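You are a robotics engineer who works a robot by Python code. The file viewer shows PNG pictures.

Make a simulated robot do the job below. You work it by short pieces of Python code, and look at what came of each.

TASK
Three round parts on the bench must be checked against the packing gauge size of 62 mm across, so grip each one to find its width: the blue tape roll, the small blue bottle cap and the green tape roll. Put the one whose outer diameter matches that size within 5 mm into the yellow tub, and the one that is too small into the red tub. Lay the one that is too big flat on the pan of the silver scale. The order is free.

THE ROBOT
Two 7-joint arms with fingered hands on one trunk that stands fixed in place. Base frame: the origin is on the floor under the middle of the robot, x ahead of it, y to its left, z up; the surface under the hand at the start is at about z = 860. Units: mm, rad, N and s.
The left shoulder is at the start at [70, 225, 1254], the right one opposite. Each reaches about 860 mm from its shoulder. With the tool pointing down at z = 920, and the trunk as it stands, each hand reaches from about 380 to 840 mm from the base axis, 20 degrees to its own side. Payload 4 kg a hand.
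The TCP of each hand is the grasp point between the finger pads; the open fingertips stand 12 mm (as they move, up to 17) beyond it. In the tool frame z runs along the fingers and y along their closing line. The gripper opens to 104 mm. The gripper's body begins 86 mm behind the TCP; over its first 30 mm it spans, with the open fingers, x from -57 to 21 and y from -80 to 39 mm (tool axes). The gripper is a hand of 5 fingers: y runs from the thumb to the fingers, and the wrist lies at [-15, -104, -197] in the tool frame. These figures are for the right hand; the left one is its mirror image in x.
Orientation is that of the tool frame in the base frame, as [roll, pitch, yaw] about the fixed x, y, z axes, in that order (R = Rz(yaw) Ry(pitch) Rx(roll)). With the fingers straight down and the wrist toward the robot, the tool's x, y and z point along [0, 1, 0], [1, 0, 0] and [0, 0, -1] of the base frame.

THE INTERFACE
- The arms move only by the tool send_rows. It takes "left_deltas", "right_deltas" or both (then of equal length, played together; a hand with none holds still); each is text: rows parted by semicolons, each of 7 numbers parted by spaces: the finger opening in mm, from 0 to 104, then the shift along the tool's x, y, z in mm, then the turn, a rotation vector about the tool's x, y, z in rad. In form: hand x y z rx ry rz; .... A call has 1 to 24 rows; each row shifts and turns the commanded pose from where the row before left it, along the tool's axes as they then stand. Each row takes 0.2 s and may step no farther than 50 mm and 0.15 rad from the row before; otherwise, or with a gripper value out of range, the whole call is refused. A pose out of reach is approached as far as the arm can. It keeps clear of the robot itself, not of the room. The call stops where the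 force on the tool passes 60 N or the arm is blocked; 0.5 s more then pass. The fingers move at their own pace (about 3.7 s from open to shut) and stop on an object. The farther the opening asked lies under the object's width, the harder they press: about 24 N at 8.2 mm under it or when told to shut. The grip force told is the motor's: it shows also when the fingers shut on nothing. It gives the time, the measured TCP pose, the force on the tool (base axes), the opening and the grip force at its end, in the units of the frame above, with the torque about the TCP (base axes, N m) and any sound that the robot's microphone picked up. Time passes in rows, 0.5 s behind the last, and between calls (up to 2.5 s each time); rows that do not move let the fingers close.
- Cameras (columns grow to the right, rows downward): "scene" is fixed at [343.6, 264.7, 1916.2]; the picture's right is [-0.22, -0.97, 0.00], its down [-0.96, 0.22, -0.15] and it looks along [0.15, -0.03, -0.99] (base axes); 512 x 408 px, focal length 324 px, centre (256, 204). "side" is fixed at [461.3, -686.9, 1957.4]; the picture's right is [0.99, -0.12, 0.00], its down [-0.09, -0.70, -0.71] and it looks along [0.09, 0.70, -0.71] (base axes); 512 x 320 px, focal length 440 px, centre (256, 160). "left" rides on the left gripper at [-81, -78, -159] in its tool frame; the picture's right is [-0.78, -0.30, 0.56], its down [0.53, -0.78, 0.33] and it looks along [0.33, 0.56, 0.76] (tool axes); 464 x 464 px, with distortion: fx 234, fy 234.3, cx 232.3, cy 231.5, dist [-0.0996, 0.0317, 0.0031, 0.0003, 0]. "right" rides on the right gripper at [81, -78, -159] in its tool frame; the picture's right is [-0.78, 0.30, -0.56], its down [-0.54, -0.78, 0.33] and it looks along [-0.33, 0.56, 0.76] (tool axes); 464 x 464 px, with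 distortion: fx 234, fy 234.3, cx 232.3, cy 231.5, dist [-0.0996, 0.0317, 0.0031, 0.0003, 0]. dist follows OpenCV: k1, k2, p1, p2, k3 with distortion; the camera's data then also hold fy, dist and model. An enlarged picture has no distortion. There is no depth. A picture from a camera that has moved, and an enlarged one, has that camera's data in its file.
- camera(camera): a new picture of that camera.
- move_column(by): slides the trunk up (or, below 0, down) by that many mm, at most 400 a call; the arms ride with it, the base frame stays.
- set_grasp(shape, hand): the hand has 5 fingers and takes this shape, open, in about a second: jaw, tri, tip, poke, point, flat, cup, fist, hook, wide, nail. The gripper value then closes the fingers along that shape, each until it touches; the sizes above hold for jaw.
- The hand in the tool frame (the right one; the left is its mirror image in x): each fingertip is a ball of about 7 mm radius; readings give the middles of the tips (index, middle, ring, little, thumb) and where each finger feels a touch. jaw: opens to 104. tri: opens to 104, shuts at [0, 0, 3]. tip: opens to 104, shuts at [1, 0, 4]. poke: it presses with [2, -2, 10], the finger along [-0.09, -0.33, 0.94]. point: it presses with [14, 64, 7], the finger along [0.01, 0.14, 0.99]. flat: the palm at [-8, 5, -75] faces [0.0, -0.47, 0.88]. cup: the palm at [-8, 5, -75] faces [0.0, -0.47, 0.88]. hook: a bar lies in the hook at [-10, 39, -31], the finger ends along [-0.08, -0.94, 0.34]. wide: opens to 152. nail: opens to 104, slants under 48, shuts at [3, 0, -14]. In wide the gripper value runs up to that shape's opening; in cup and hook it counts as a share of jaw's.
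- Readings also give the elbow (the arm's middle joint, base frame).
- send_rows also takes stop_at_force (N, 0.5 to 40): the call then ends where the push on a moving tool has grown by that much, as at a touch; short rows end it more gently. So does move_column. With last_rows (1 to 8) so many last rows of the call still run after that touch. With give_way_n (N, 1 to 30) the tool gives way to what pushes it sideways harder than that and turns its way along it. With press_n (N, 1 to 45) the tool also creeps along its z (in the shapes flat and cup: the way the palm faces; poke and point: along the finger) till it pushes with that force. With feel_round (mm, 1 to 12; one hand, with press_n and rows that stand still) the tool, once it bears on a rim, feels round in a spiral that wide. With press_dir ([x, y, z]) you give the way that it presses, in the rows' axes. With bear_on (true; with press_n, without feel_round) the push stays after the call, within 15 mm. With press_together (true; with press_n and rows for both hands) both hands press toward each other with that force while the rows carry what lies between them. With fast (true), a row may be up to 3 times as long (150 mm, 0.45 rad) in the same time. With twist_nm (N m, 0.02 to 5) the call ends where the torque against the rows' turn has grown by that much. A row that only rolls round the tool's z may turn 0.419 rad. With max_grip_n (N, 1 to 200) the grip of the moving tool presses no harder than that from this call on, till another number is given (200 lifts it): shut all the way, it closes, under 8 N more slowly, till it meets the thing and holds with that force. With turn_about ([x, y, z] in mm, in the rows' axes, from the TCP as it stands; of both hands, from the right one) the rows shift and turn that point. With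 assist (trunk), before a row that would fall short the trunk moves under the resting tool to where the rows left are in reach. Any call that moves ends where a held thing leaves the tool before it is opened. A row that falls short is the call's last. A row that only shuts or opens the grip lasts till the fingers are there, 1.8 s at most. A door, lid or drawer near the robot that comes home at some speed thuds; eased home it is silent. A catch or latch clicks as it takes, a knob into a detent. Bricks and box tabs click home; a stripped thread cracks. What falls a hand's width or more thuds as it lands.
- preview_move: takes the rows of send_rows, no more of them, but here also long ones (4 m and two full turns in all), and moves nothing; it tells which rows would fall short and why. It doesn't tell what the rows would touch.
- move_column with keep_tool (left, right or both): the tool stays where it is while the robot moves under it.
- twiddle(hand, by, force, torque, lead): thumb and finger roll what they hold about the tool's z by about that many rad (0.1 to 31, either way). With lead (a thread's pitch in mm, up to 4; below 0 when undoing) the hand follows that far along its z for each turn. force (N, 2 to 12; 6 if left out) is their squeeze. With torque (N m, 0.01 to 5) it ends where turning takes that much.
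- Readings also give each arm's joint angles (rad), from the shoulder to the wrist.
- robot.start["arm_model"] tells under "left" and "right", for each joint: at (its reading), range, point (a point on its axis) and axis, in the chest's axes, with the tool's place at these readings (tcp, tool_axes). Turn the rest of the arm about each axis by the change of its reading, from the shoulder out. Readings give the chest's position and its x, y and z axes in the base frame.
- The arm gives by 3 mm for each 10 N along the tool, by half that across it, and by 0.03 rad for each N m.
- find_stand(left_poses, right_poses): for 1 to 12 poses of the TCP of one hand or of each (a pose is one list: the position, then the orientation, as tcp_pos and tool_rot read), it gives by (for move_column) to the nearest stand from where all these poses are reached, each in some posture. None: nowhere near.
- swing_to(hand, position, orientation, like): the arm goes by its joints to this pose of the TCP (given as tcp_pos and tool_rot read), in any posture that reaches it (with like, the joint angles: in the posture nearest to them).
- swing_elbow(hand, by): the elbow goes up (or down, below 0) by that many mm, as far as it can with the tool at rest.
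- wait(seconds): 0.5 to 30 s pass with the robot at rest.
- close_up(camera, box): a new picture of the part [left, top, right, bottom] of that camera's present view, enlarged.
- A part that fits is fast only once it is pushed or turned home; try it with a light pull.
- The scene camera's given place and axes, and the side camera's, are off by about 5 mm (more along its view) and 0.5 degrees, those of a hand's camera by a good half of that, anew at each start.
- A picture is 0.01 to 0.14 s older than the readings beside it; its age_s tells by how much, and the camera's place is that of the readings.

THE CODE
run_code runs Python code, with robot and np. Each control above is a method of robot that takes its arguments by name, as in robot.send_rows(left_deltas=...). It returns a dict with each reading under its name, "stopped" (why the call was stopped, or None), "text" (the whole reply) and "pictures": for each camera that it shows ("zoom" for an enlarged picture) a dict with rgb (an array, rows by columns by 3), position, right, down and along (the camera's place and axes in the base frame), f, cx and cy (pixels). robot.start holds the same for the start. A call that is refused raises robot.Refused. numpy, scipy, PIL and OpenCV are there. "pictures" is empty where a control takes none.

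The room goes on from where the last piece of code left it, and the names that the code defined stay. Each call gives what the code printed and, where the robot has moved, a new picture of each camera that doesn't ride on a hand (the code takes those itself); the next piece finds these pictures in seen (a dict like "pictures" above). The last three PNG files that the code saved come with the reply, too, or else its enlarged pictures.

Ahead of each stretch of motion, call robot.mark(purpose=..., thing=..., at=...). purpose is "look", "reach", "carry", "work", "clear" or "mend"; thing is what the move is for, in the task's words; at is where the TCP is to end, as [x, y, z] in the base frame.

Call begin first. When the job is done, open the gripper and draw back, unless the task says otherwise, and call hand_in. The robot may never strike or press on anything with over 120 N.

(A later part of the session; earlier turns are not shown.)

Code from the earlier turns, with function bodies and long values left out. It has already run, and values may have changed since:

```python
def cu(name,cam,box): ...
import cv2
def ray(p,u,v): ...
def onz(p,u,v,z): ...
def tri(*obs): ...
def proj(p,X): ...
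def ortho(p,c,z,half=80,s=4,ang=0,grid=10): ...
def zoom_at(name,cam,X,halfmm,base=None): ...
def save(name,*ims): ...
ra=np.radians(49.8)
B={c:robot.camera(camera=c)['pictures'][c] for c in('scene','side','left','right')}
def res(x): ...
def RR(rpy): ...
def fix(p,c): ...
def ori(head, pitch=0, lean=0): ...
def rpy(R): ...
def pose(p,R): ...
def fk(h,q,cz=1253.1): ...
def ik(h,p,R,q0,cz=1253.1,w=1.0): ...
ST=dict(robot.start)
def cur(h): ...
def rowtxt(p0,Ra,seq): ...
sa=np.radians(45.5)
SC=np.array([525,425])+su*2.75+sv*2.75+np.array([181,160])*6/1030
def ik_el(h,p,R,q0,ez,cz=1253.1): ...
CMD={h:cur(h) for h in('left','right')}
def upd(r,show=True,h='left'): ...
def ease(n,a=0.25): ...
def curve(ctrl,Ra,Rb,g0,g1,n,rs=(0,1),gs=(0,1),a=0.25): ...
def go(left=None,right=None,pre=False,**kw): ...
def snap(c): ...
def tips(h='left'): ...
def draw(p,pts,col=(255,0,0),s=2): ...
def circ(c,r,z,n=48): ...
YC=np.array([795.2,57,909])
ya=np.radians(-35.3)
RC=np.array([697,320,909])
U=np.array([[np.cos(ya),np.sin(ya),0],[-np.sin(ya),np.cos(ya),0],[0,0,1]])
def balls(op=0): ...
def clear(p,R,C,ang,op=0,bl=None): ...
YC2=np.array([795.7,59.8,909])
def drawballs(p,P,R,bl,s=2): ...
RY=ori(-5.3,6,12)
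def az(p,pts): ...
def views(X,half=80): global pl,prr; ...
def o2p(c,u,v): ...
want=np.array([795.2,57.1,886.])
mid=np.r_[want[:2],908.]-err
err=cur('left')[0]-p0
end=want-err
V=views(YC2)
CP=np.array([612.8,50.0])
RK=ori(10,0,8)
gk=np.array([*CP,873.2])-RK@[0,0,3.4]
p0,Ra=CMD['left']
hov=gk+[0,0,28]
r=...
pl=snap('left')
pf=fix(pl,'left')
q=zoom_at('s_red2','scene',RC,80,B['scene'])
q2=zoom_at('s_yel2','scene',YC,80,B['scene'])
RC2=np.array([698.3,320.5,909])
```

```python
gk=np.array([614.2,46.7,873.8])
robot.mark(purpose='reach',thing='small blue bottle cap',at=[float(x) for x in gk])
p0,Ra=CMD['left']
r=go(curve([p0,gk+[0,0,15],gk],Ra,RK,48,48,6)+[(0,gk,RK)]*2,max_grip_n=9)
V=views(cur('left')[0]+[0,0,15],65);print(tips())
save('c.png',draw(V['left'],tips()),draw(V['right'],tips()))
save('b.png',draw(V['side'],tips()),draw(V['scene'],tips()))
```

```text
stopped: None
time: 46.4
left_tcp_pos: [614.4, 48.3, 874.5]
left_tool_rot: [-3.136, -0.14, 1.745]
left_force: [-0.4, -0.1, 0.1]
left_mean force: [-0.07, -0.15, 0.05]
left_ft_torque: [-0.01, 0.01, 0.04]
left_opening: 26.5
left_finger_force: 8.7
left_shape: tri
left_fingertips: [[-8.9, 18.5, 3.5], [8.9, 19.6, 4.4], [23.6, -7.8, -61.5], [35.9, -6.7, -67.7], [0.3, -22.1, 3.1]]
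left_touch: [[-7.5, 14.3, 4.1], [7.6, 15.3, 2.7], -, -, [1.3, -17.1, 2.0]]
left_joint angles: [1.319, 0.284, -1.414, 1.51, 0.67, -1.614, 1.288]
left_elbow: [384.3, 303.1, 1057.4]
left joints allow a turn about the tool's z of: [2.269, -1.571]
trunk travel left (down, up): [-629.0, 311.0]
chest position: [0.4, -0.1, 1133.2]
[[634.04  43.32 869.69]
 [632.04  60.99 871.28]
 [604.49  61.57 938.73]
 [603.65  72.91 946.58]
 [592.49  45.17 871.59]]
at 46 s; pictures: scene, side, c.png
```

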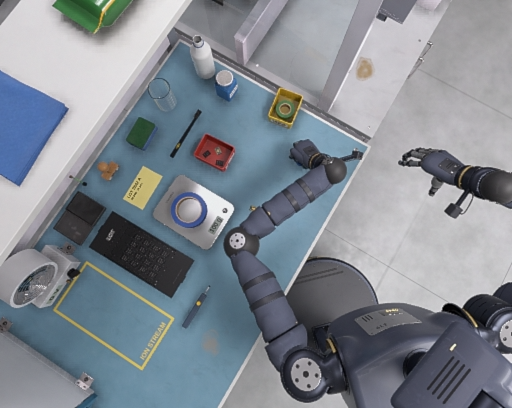

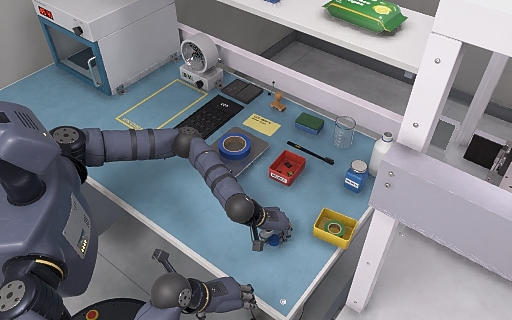

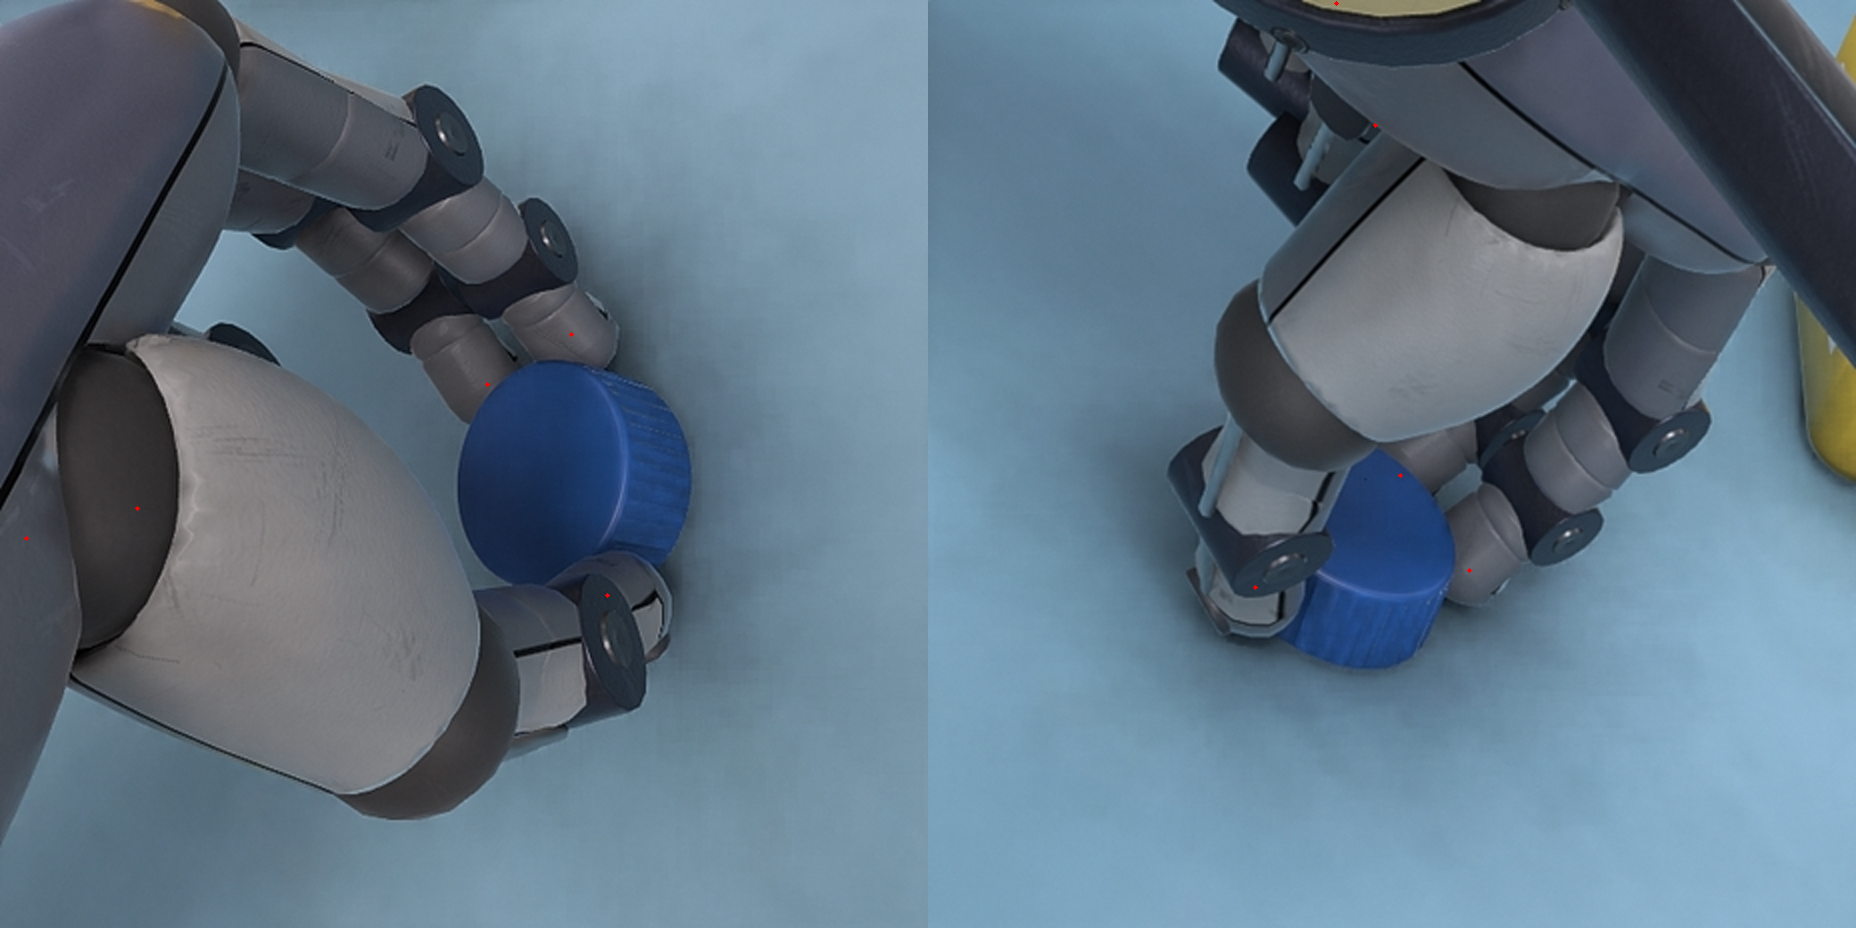

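```python
P,Rc=cur('left');ZK=P[2]
ra=np.radians(49.6);UR=np.array([[np.cos(ra),np.sin(ra),0],[-np.sin(ra),np.cos(ra),0],[0,0,1]])
RR2=ori(40,0,8)
pk=RC2+UR.T@[0.5,4.5,0]-RR2@[0.9,-0.5,3];pk[2]=ZK+7;print(pk)
robot.mark(purpose='carry',thing='small blue bottle cap',at=[float(x) for x in pk])
p0,Ra=CMD['left'];hov=np.r_[pk[:2],922.]
seq=curve([p0,p0+[0,0,55],p0+[8,25,85],hov+[-10,-30,30],hov+[0,0,26],hov],Ra,RR2,0,0,16,rs=(.12,.8),a=.4)
for s in seq: print(s[1])
r=go(seq)
V=views(RC2+[0,0,5])
save('a.png',*[ortho(V[c],RC2,909,70,5,ra) for c in('left','right')])
save('b2.png',*[ortho(V[c],RC2,909,70,5,ra) for c in('scene','side')])
save('c.png',draw(V['left'],tips()),draw(V['right'],tips()))
```

```text
[696.42 323.12 881.5 ]
[614.24  46.84 879.8 ]
[614.65  48.15 890.43]
[616.31  53.66 904.69]
[620.36  67.2  918.89]
[626.68  88.51 929.94]
[634.67 115.55 937.81]
[643.11 144.13 942.79]
[651.62 172.97 945.79]
[660.17 201.91 947.33]
[668.74 230.89 947.61]
[677.07 258.92 946.6 ]
[684.14 282.65 944.38]
[689.83 301.62 940.87]
[694.02 315.41 935.54]
[696.13 322.22 927.86]
[696.42 323.12 922.  ]
stopped: None
time: 49.9
left_tcp_pos: [696.2, 325.0, 921.6]
left_tool_rot: [-3.14, -0.145, 2.266]
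left_force: [0.4, 0.1, -0.1]
left_ft_torque: [-0.03, 0.0, -0.01]
left_opening: 26.5
left_finger_force: 9.5
left_shape: tri
left_fingertips: [[-8.9, 18.5, 3.5], [8.9, 19.6, 4.4], [25.4, -4.5, -65.7], [36.6, -4.9, -70.7], [0.3, -22.1, 3.1]]
left_touch: [[-7.2, 13.8, 4.7], [7.3, 14.8, 3.0], -, -, [0.7, -17.0, 2.5]]
left_joint angles: [1.396, 0.59, -1.29, 1.171, 0.716, -1.576, 1.157]
left_elbow: [352.4, 397.5, 1092.7]
left joints allow a turn about the tool's z of: [1.745, -0.873]
trunk travel left (down, up): [-629.0, 311.0]
chest position: [0.4, -0.0, 1133.4]
at 50 s; pictures: scene, side, a.png, b2.png, c.png
```

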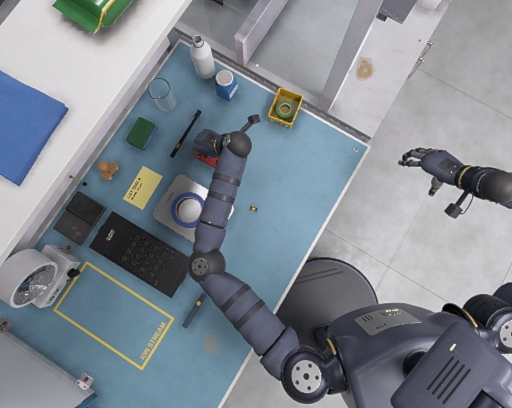

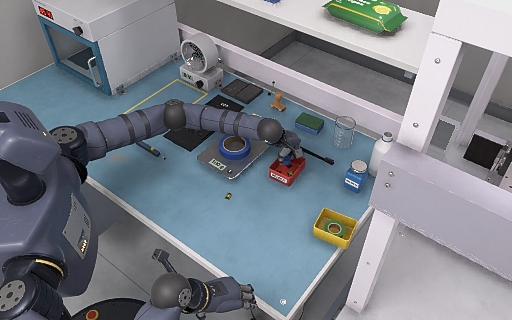

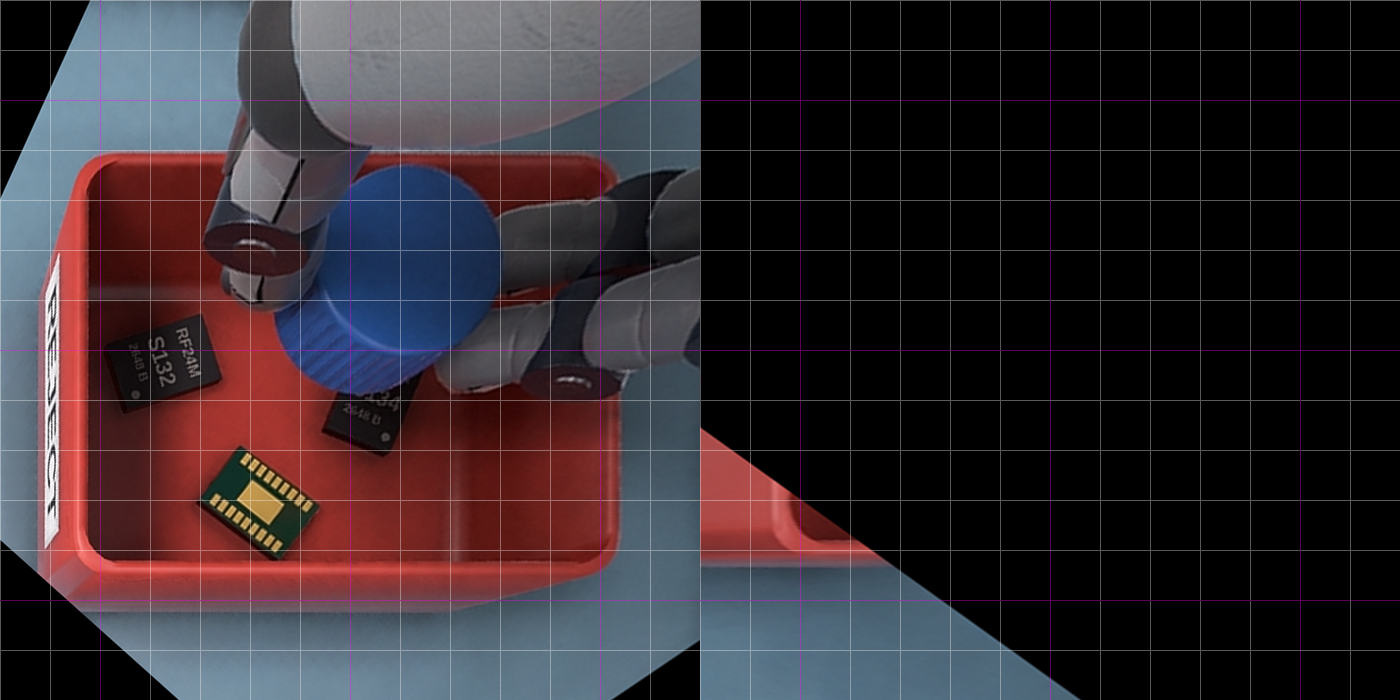

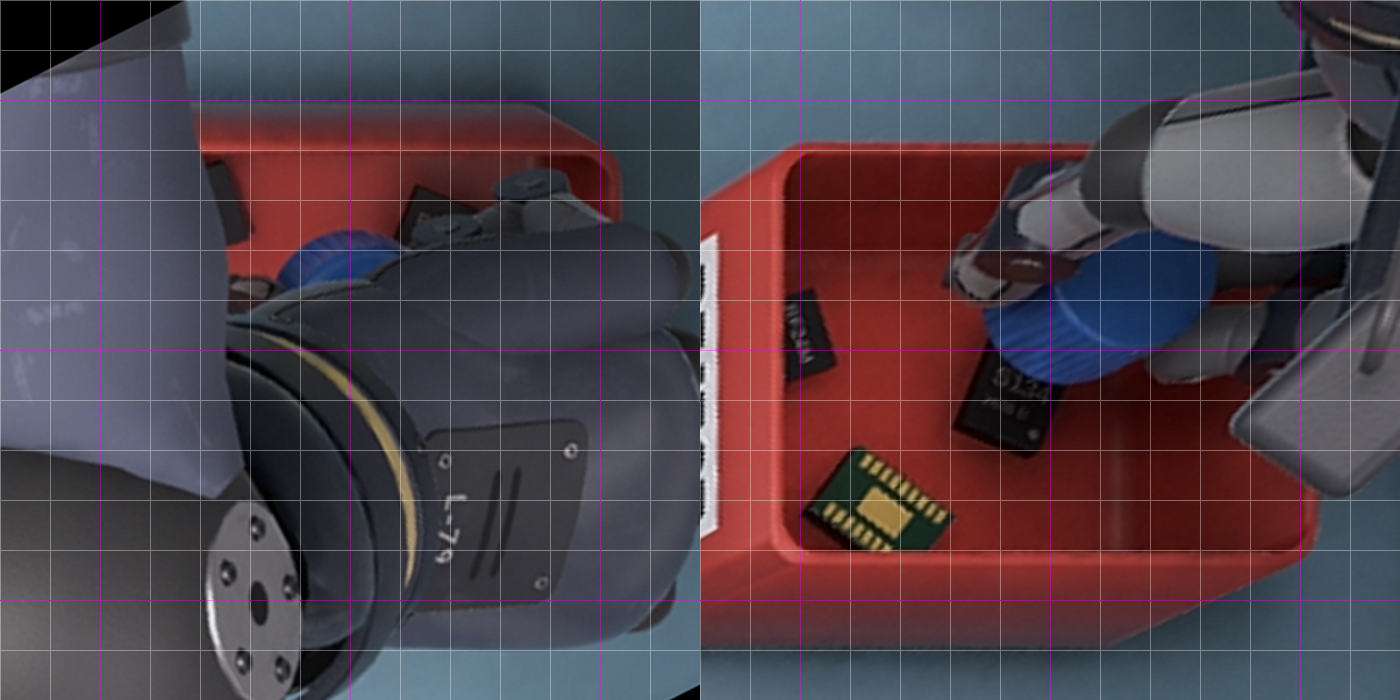

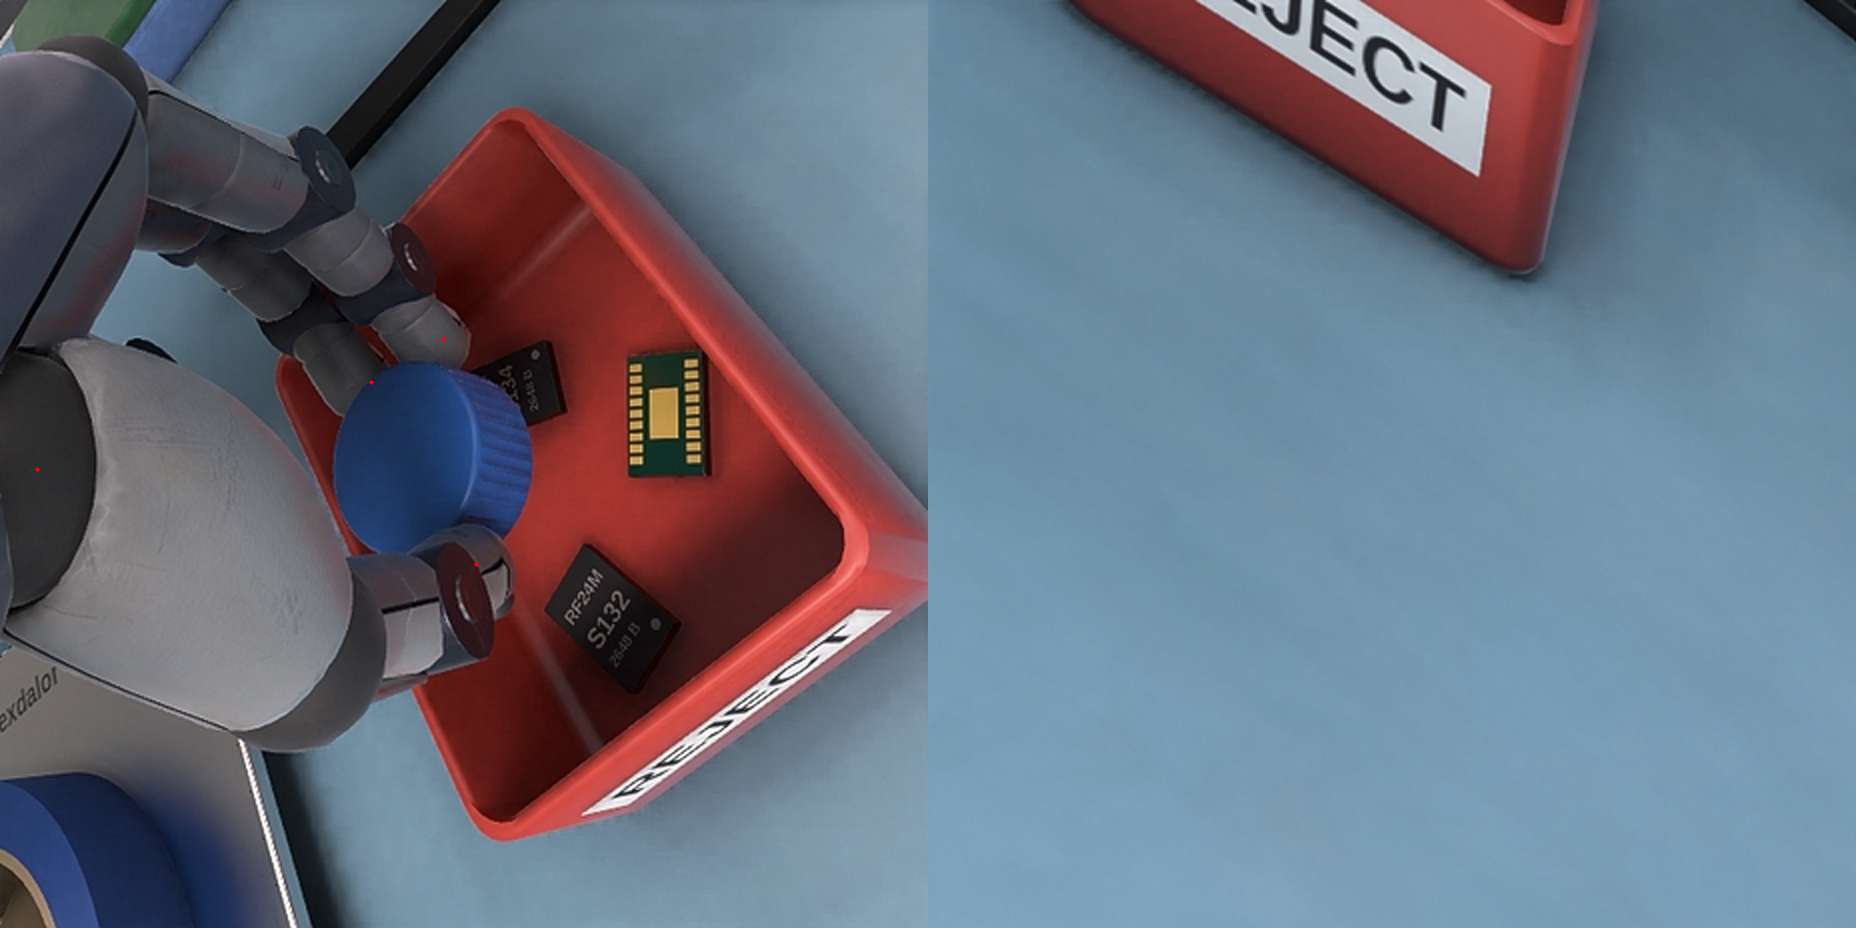

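```python
P,Rc=cur('left');o=V['scene']['position']
def toolray(X,P,R): 
    d=R.T@(X-o);return R.T@(o-P),d/np.linalg.norm(d)
Py,Ry=np.array([794.1,58.9,885.4]),RR([3.037,-0.205,1.48])
for nm,a_,b_ in[('PIP',(530,183),(344,169)),('DIP',(447,229),(293,262))]:
    r1=toolray(RC2+UR.T@[(a_[0]-350)/5,(350-a_[1])/5,0],P+[0,0,2.5],Rc)
    r2=toolray(YC2+U.T@[(b_[0]-350)/5,(350-b_[1])/5,0],Py+[1.5,0,2.5],Ry)
    A=np.zeros((3,3));bb=np.zeros(3)
    for oo,dd in(r1,r2): M=np.eye(3)-np.outer(dd,dd);A+=M;bb+=M@oo
    X=np.linalg.solve(A,bb);print(nm,X,'height over TCP',(Rc@X)[2],UR@(P+Rc@X-RC2))
    for h in(35,45,55,65):
        oo,dd=r1;t=(h-(Rc@oo)[2])/(Rc@dd)[2];Xh=oo+t*dd;print('  ',h,Xh,np.linalg.norm(Xh-np.array(ST['left_fingertips'][3])))
save('a.png',ortho(V['left'],RC2,868.5,60,6,ra))
print('cap centre',UR@(P+Rc@[0.9,-0.5,3]-RC2))
```

```text
PIP [ 66.12 -13.74 -98.91] height over TCP 107.44953154909025 [ -2.64  57.21 120.05]
   35 [ 46.09  11.67 -28.66] 46.17255191042797
   45 [ 48.96   8.29 -38.34] 37.068251981247634
   55 [ 51.84   4.92 -48.02] 29.03355550220153
   65 [ 54.71   1.55 -57.7 ] 23.207340872741092
DIP [ 46.09 -17.72 -71.15] height over TCP 77.08590297209318 [-9.3  42.31 89.69]
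   35 [ 34.92  -2.39 -30.27] 40.54365737826393
   45 [ 37.91  -5.62 -39.93] 30.803294743229916
   55 [ 40.9   -8.85 -49.6 ] 21.895562930701274
   65 [ 43.89 -12.07 -59.26] 15.346213886430434
cap centre [1.79 5.91 9.76]
at 50 s; pictures: a.png
```

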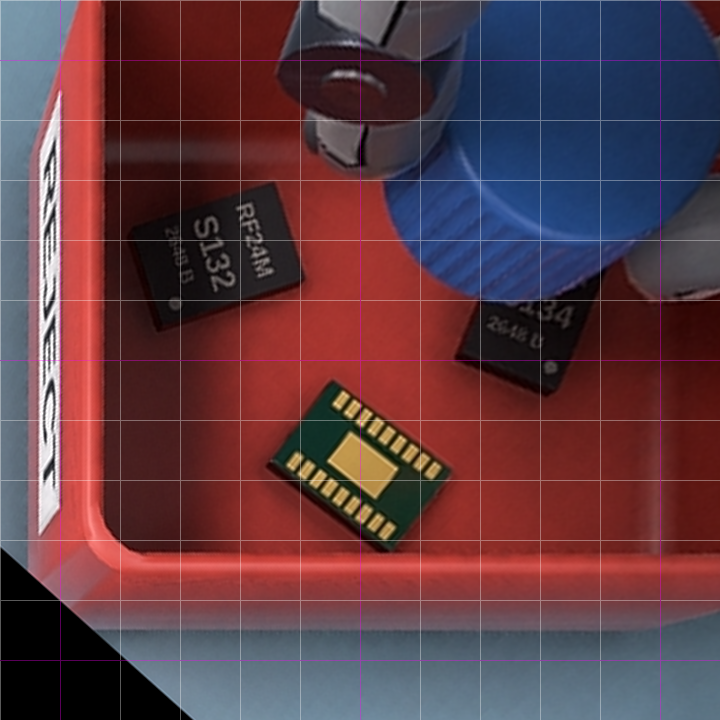

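```python
p0,Ra=CMD['left'];xy=(p0+UR.T@[0.7,-1.6,0])[:2]
robot.mark(purpose='carry',thing='small blue bottle cap',at=[*map(float,xy),881.5])
r=go(curve([p0,np.r_[xy,893]],Ra,Ra,0,0,4))
if r and not r['stopped']:
    r=go([(0,np.r_[xy,z],Ra) for z in(889,886,884,882.5,881.5,880.5)],stop_at_force=2)
V=views(RC2+[0,0,-10])
save('c.png',draw(V['left'],tips()),draw(V['side'],tips()))
```

```text
stopped: None
time: 51.1
left_tcp_pos: [698.1, 325.8, 894.8]
left_tool_rot: [-3.14, -0.144, 2.268]
left_force: [0.0, -0.1, -0.3]
left_ft_torque: [0.01, 0.0, -0.03]
left_opening: 26.9
left_finger_force: 9.3
left_shape: tri
left_fingertips: [[-8.9, 18.5, 3.5], [10.3, 18.4, 3.2], [25.5, -4.7, -64.6], [36.6, -4.9, -70.7], [-1.5, -21.7, 3.2]]
left_touch: [[-6.7, 14.3, 4.2], [7.9, 15.2, 2.7], -, -, [-0.2, -16.5, 2.3]]
left_joint angles: [1.365, 0.585, -1.323, 1.152, 0.709, -1.522, 1.189]
left_elbow: [351.2, 392.7, 1081.6]
left joints allow a turn about the tool's z of: [1.745, -0.873]
trunk travel left (down, up): [-629.0, 311.0]
chest position: [0.5, -0.0, 1133.6]
stopped: None
time: 52.6
left_tcp_pos: [697.1, 324.4, 880.8]
left_tool_rot: [-3.14, -0.144, 2.268]
left_force: [0.2, -0.1, 0.3]
left_ft_torque: [-0.02, 0.0, 0.03]
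left_opening: 27.0
left_finger_force: 8.7
left_shape: tri
left_fingertips: [[-9.5, 18.1, 4.0], [7.9, 20.3, 2.8], [25.5, -4.7, -64.6], [36.6, -4.9, -70.7], [-0.6, -21.5, 2.9]]
left_touch: [[-7.4, 14.4, 3.9], [7.1, 14.2, 3.2], -, -, [0.8, -17.0, 2.3]]
left_joint angles: [1.342, 0.581, -1.325, 1.148, 0.696, -1.504, 1.201]
left_elbow: [347.7, 390.2, 1075.3]
left joints allow a turn about the tool's z of: [1.745, -0.873]
trunk travel left (down, up): [-629.0, 311.0]
chest position: [0.3, -0.1, 1133.6]
at 53 s; pictures: scene, side, c.png
```

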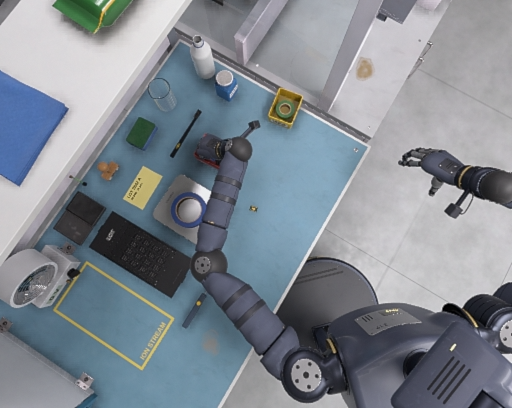

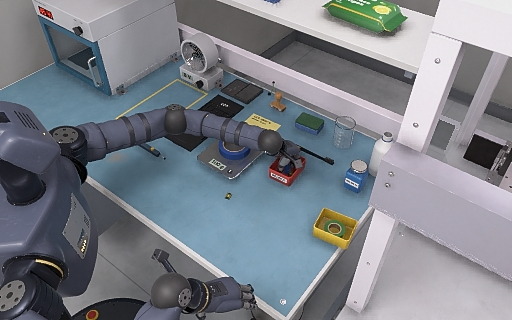

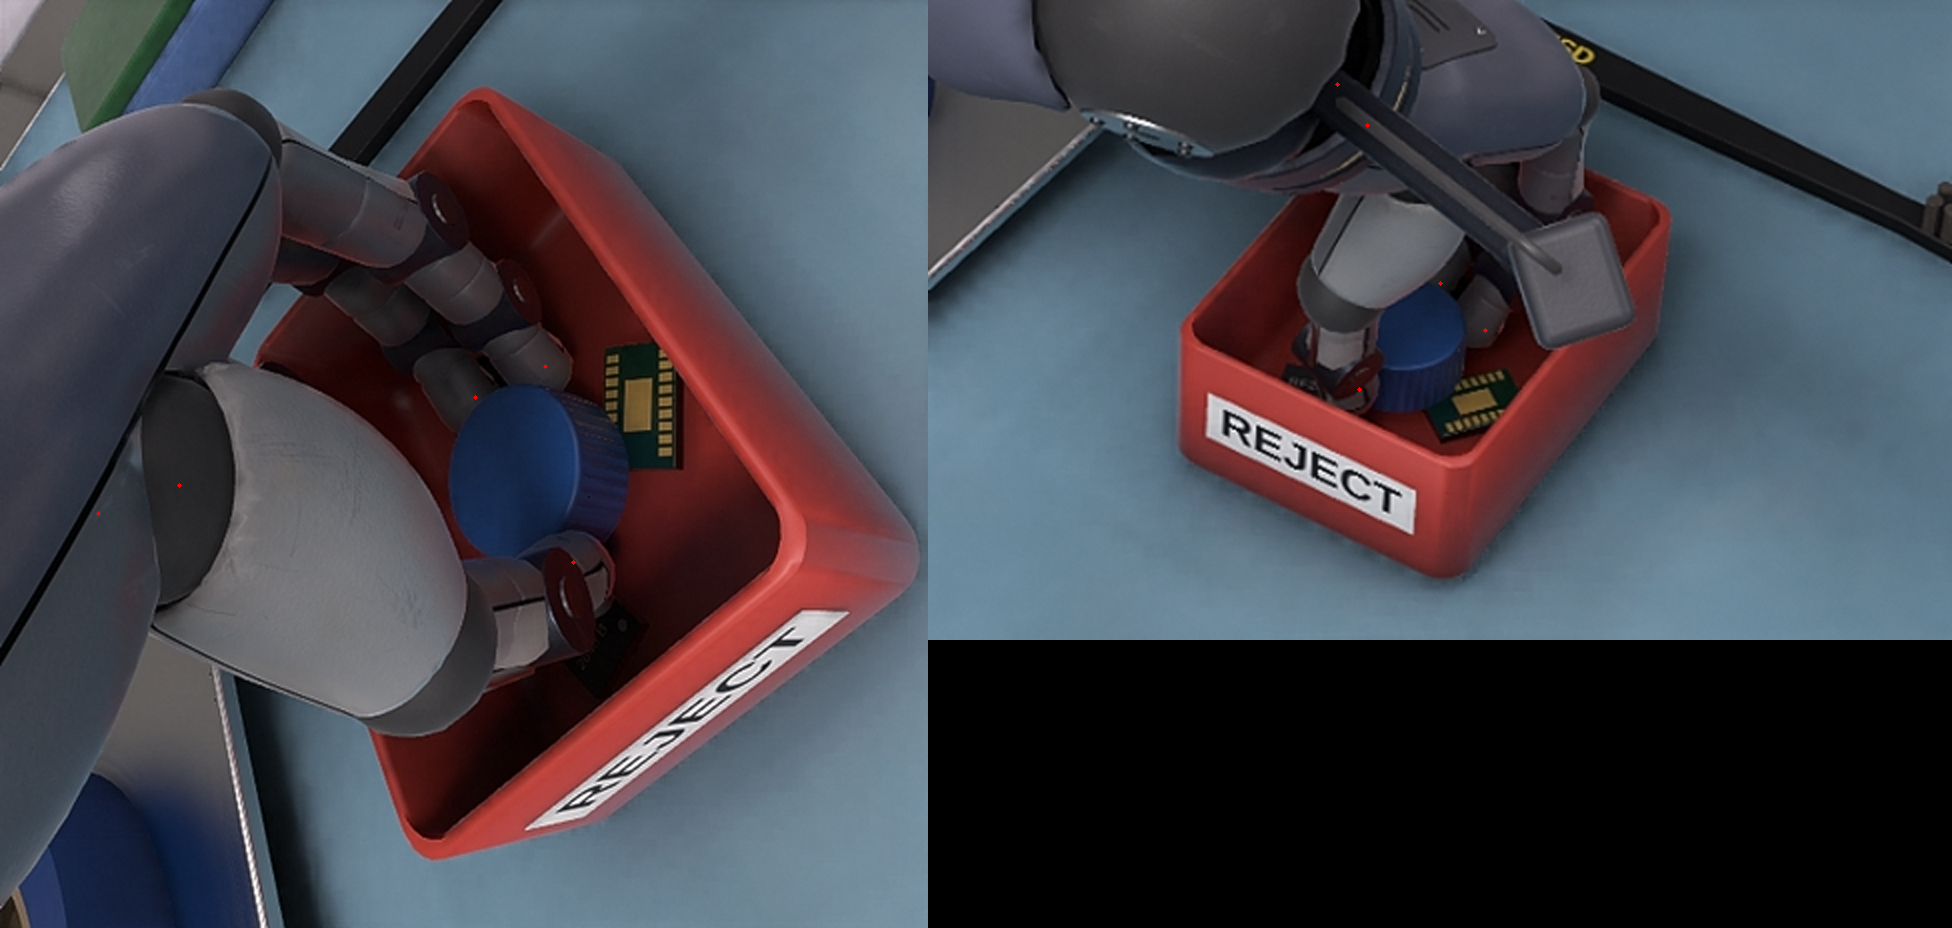

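```python
p0,Ra=CMD['left'];fin=np.array([580,235,1020.]);RF=ori(15,12,0)
up=[(39,p0,Ra)]+[(39,p0+[0,0,d],Ra) for d in(4,12,25,42)]
p1=p0+[0,0,42]
back=curve([p1,p1+[0,0,55],fin+[45,35,0],fin],Ra,RF,39,104,11,rs=(.15,.9),gs=(.08,.5),a=.3)[1:]
robot.mark(purpose='clear',thing='small blue bottle cap',at=[float(x) for x in fin])
r=go(up+back)
if r:
    ims=[]
    for X,z,an,h,s in((RC2,870,ra,70,4),(YC2,909,ya,70,4),(np.r_[SC,882],882,sa,140,2)):
        q=zoom_at('tmp','scene',X,h*1.25,B['scene']);ims.append(ortho(fix(q,'scene'),X,z,h,s,an))
    save('f1.png',*ims)
    ims=[cv2.resize(zoom_at('tmp','side',X,h,B['side'])['rgb'],None,fx=1.2,fy=1.2) for X,h in((RC2-[0,0,20],65),(YC2-[0,0,20],65),(np.r_[SC,882],110))]
    save('f2.png',*ims)
```

```text
stopped: None
time: 56.8
left_tcp_pos: [579.5, 236.7, 1021.0]
left_tool_rot: [2.937, 0.003, 1.834]
left_force: [-0.3, 0.1, -0.4]
left_ft_torque: [0.0, 0.0, -0.04]
left_opening: 98.4
left_finger_force: 0.1
left_shape: tri
left_fingertips: [[-8.9, 58.3, 2.9], [7.9, 58.7, 3.5], [24.6, -6.8, -55.0], [35.9, -7.6, -61.8], [-0.2, -59.8, 2.2]]
left_joint angles: [1.433, 0.909, -1.206, 2.028, 0.778, -1.599, 1.243]
left_elbow: [285.8, 471.0, 1109.2]
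left joints allow a turn about the tool's z of: [3.84, -1.92]
trunk travel left (down, up): [-629.0, 311.0]
chest position: [0.1, -1.0, 1132.4]
at 57 s; pictures: scene, side, f1.png, f2.png
```

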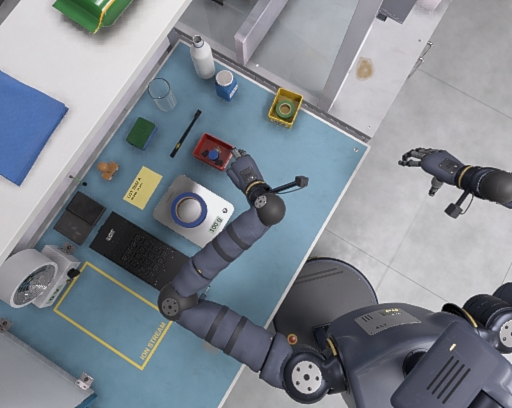

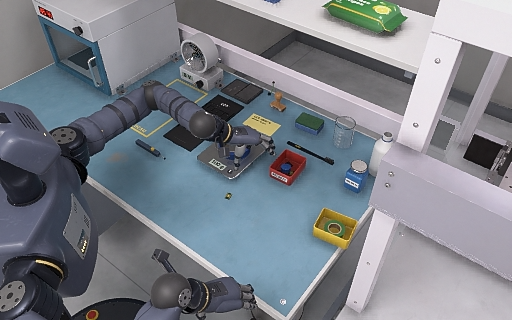

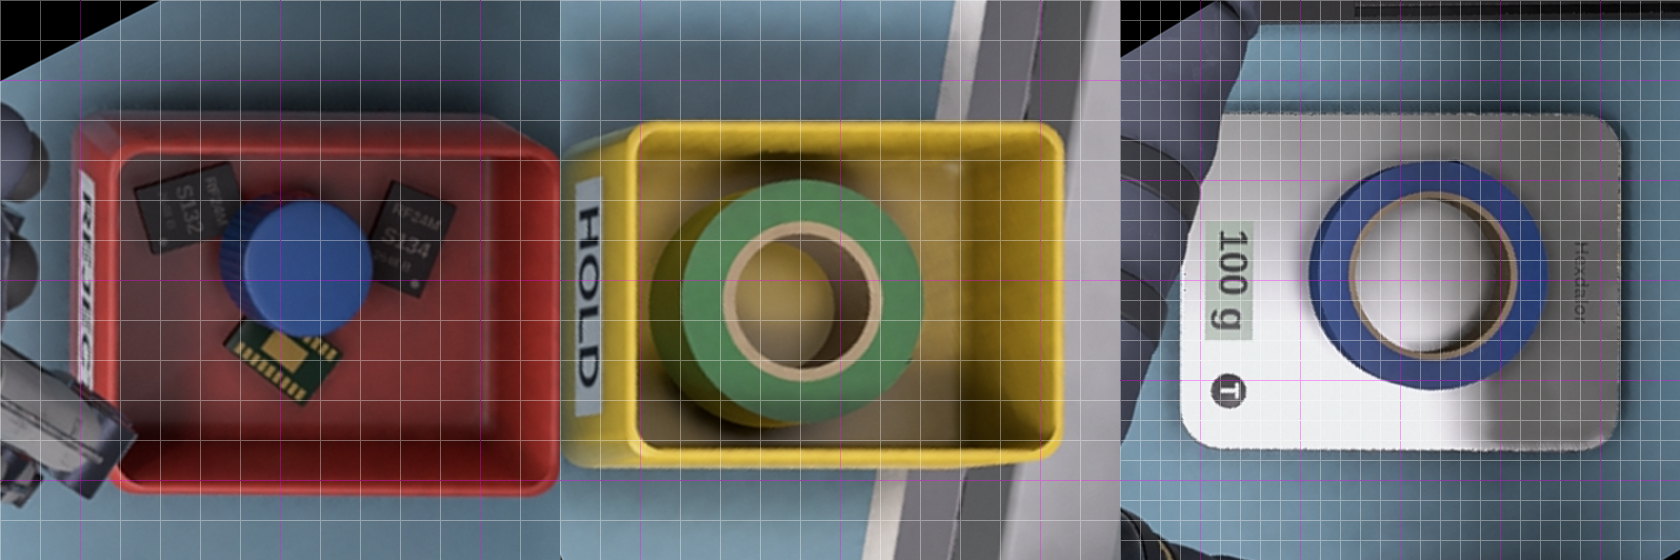

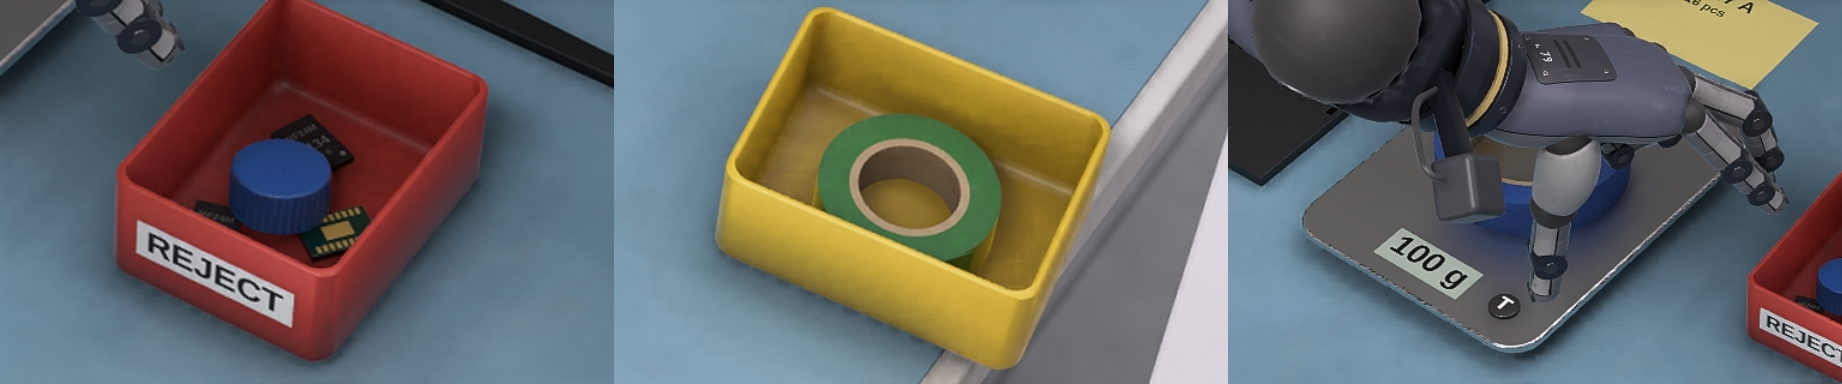

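Request:
hand_in()

```text
Handed in.
```

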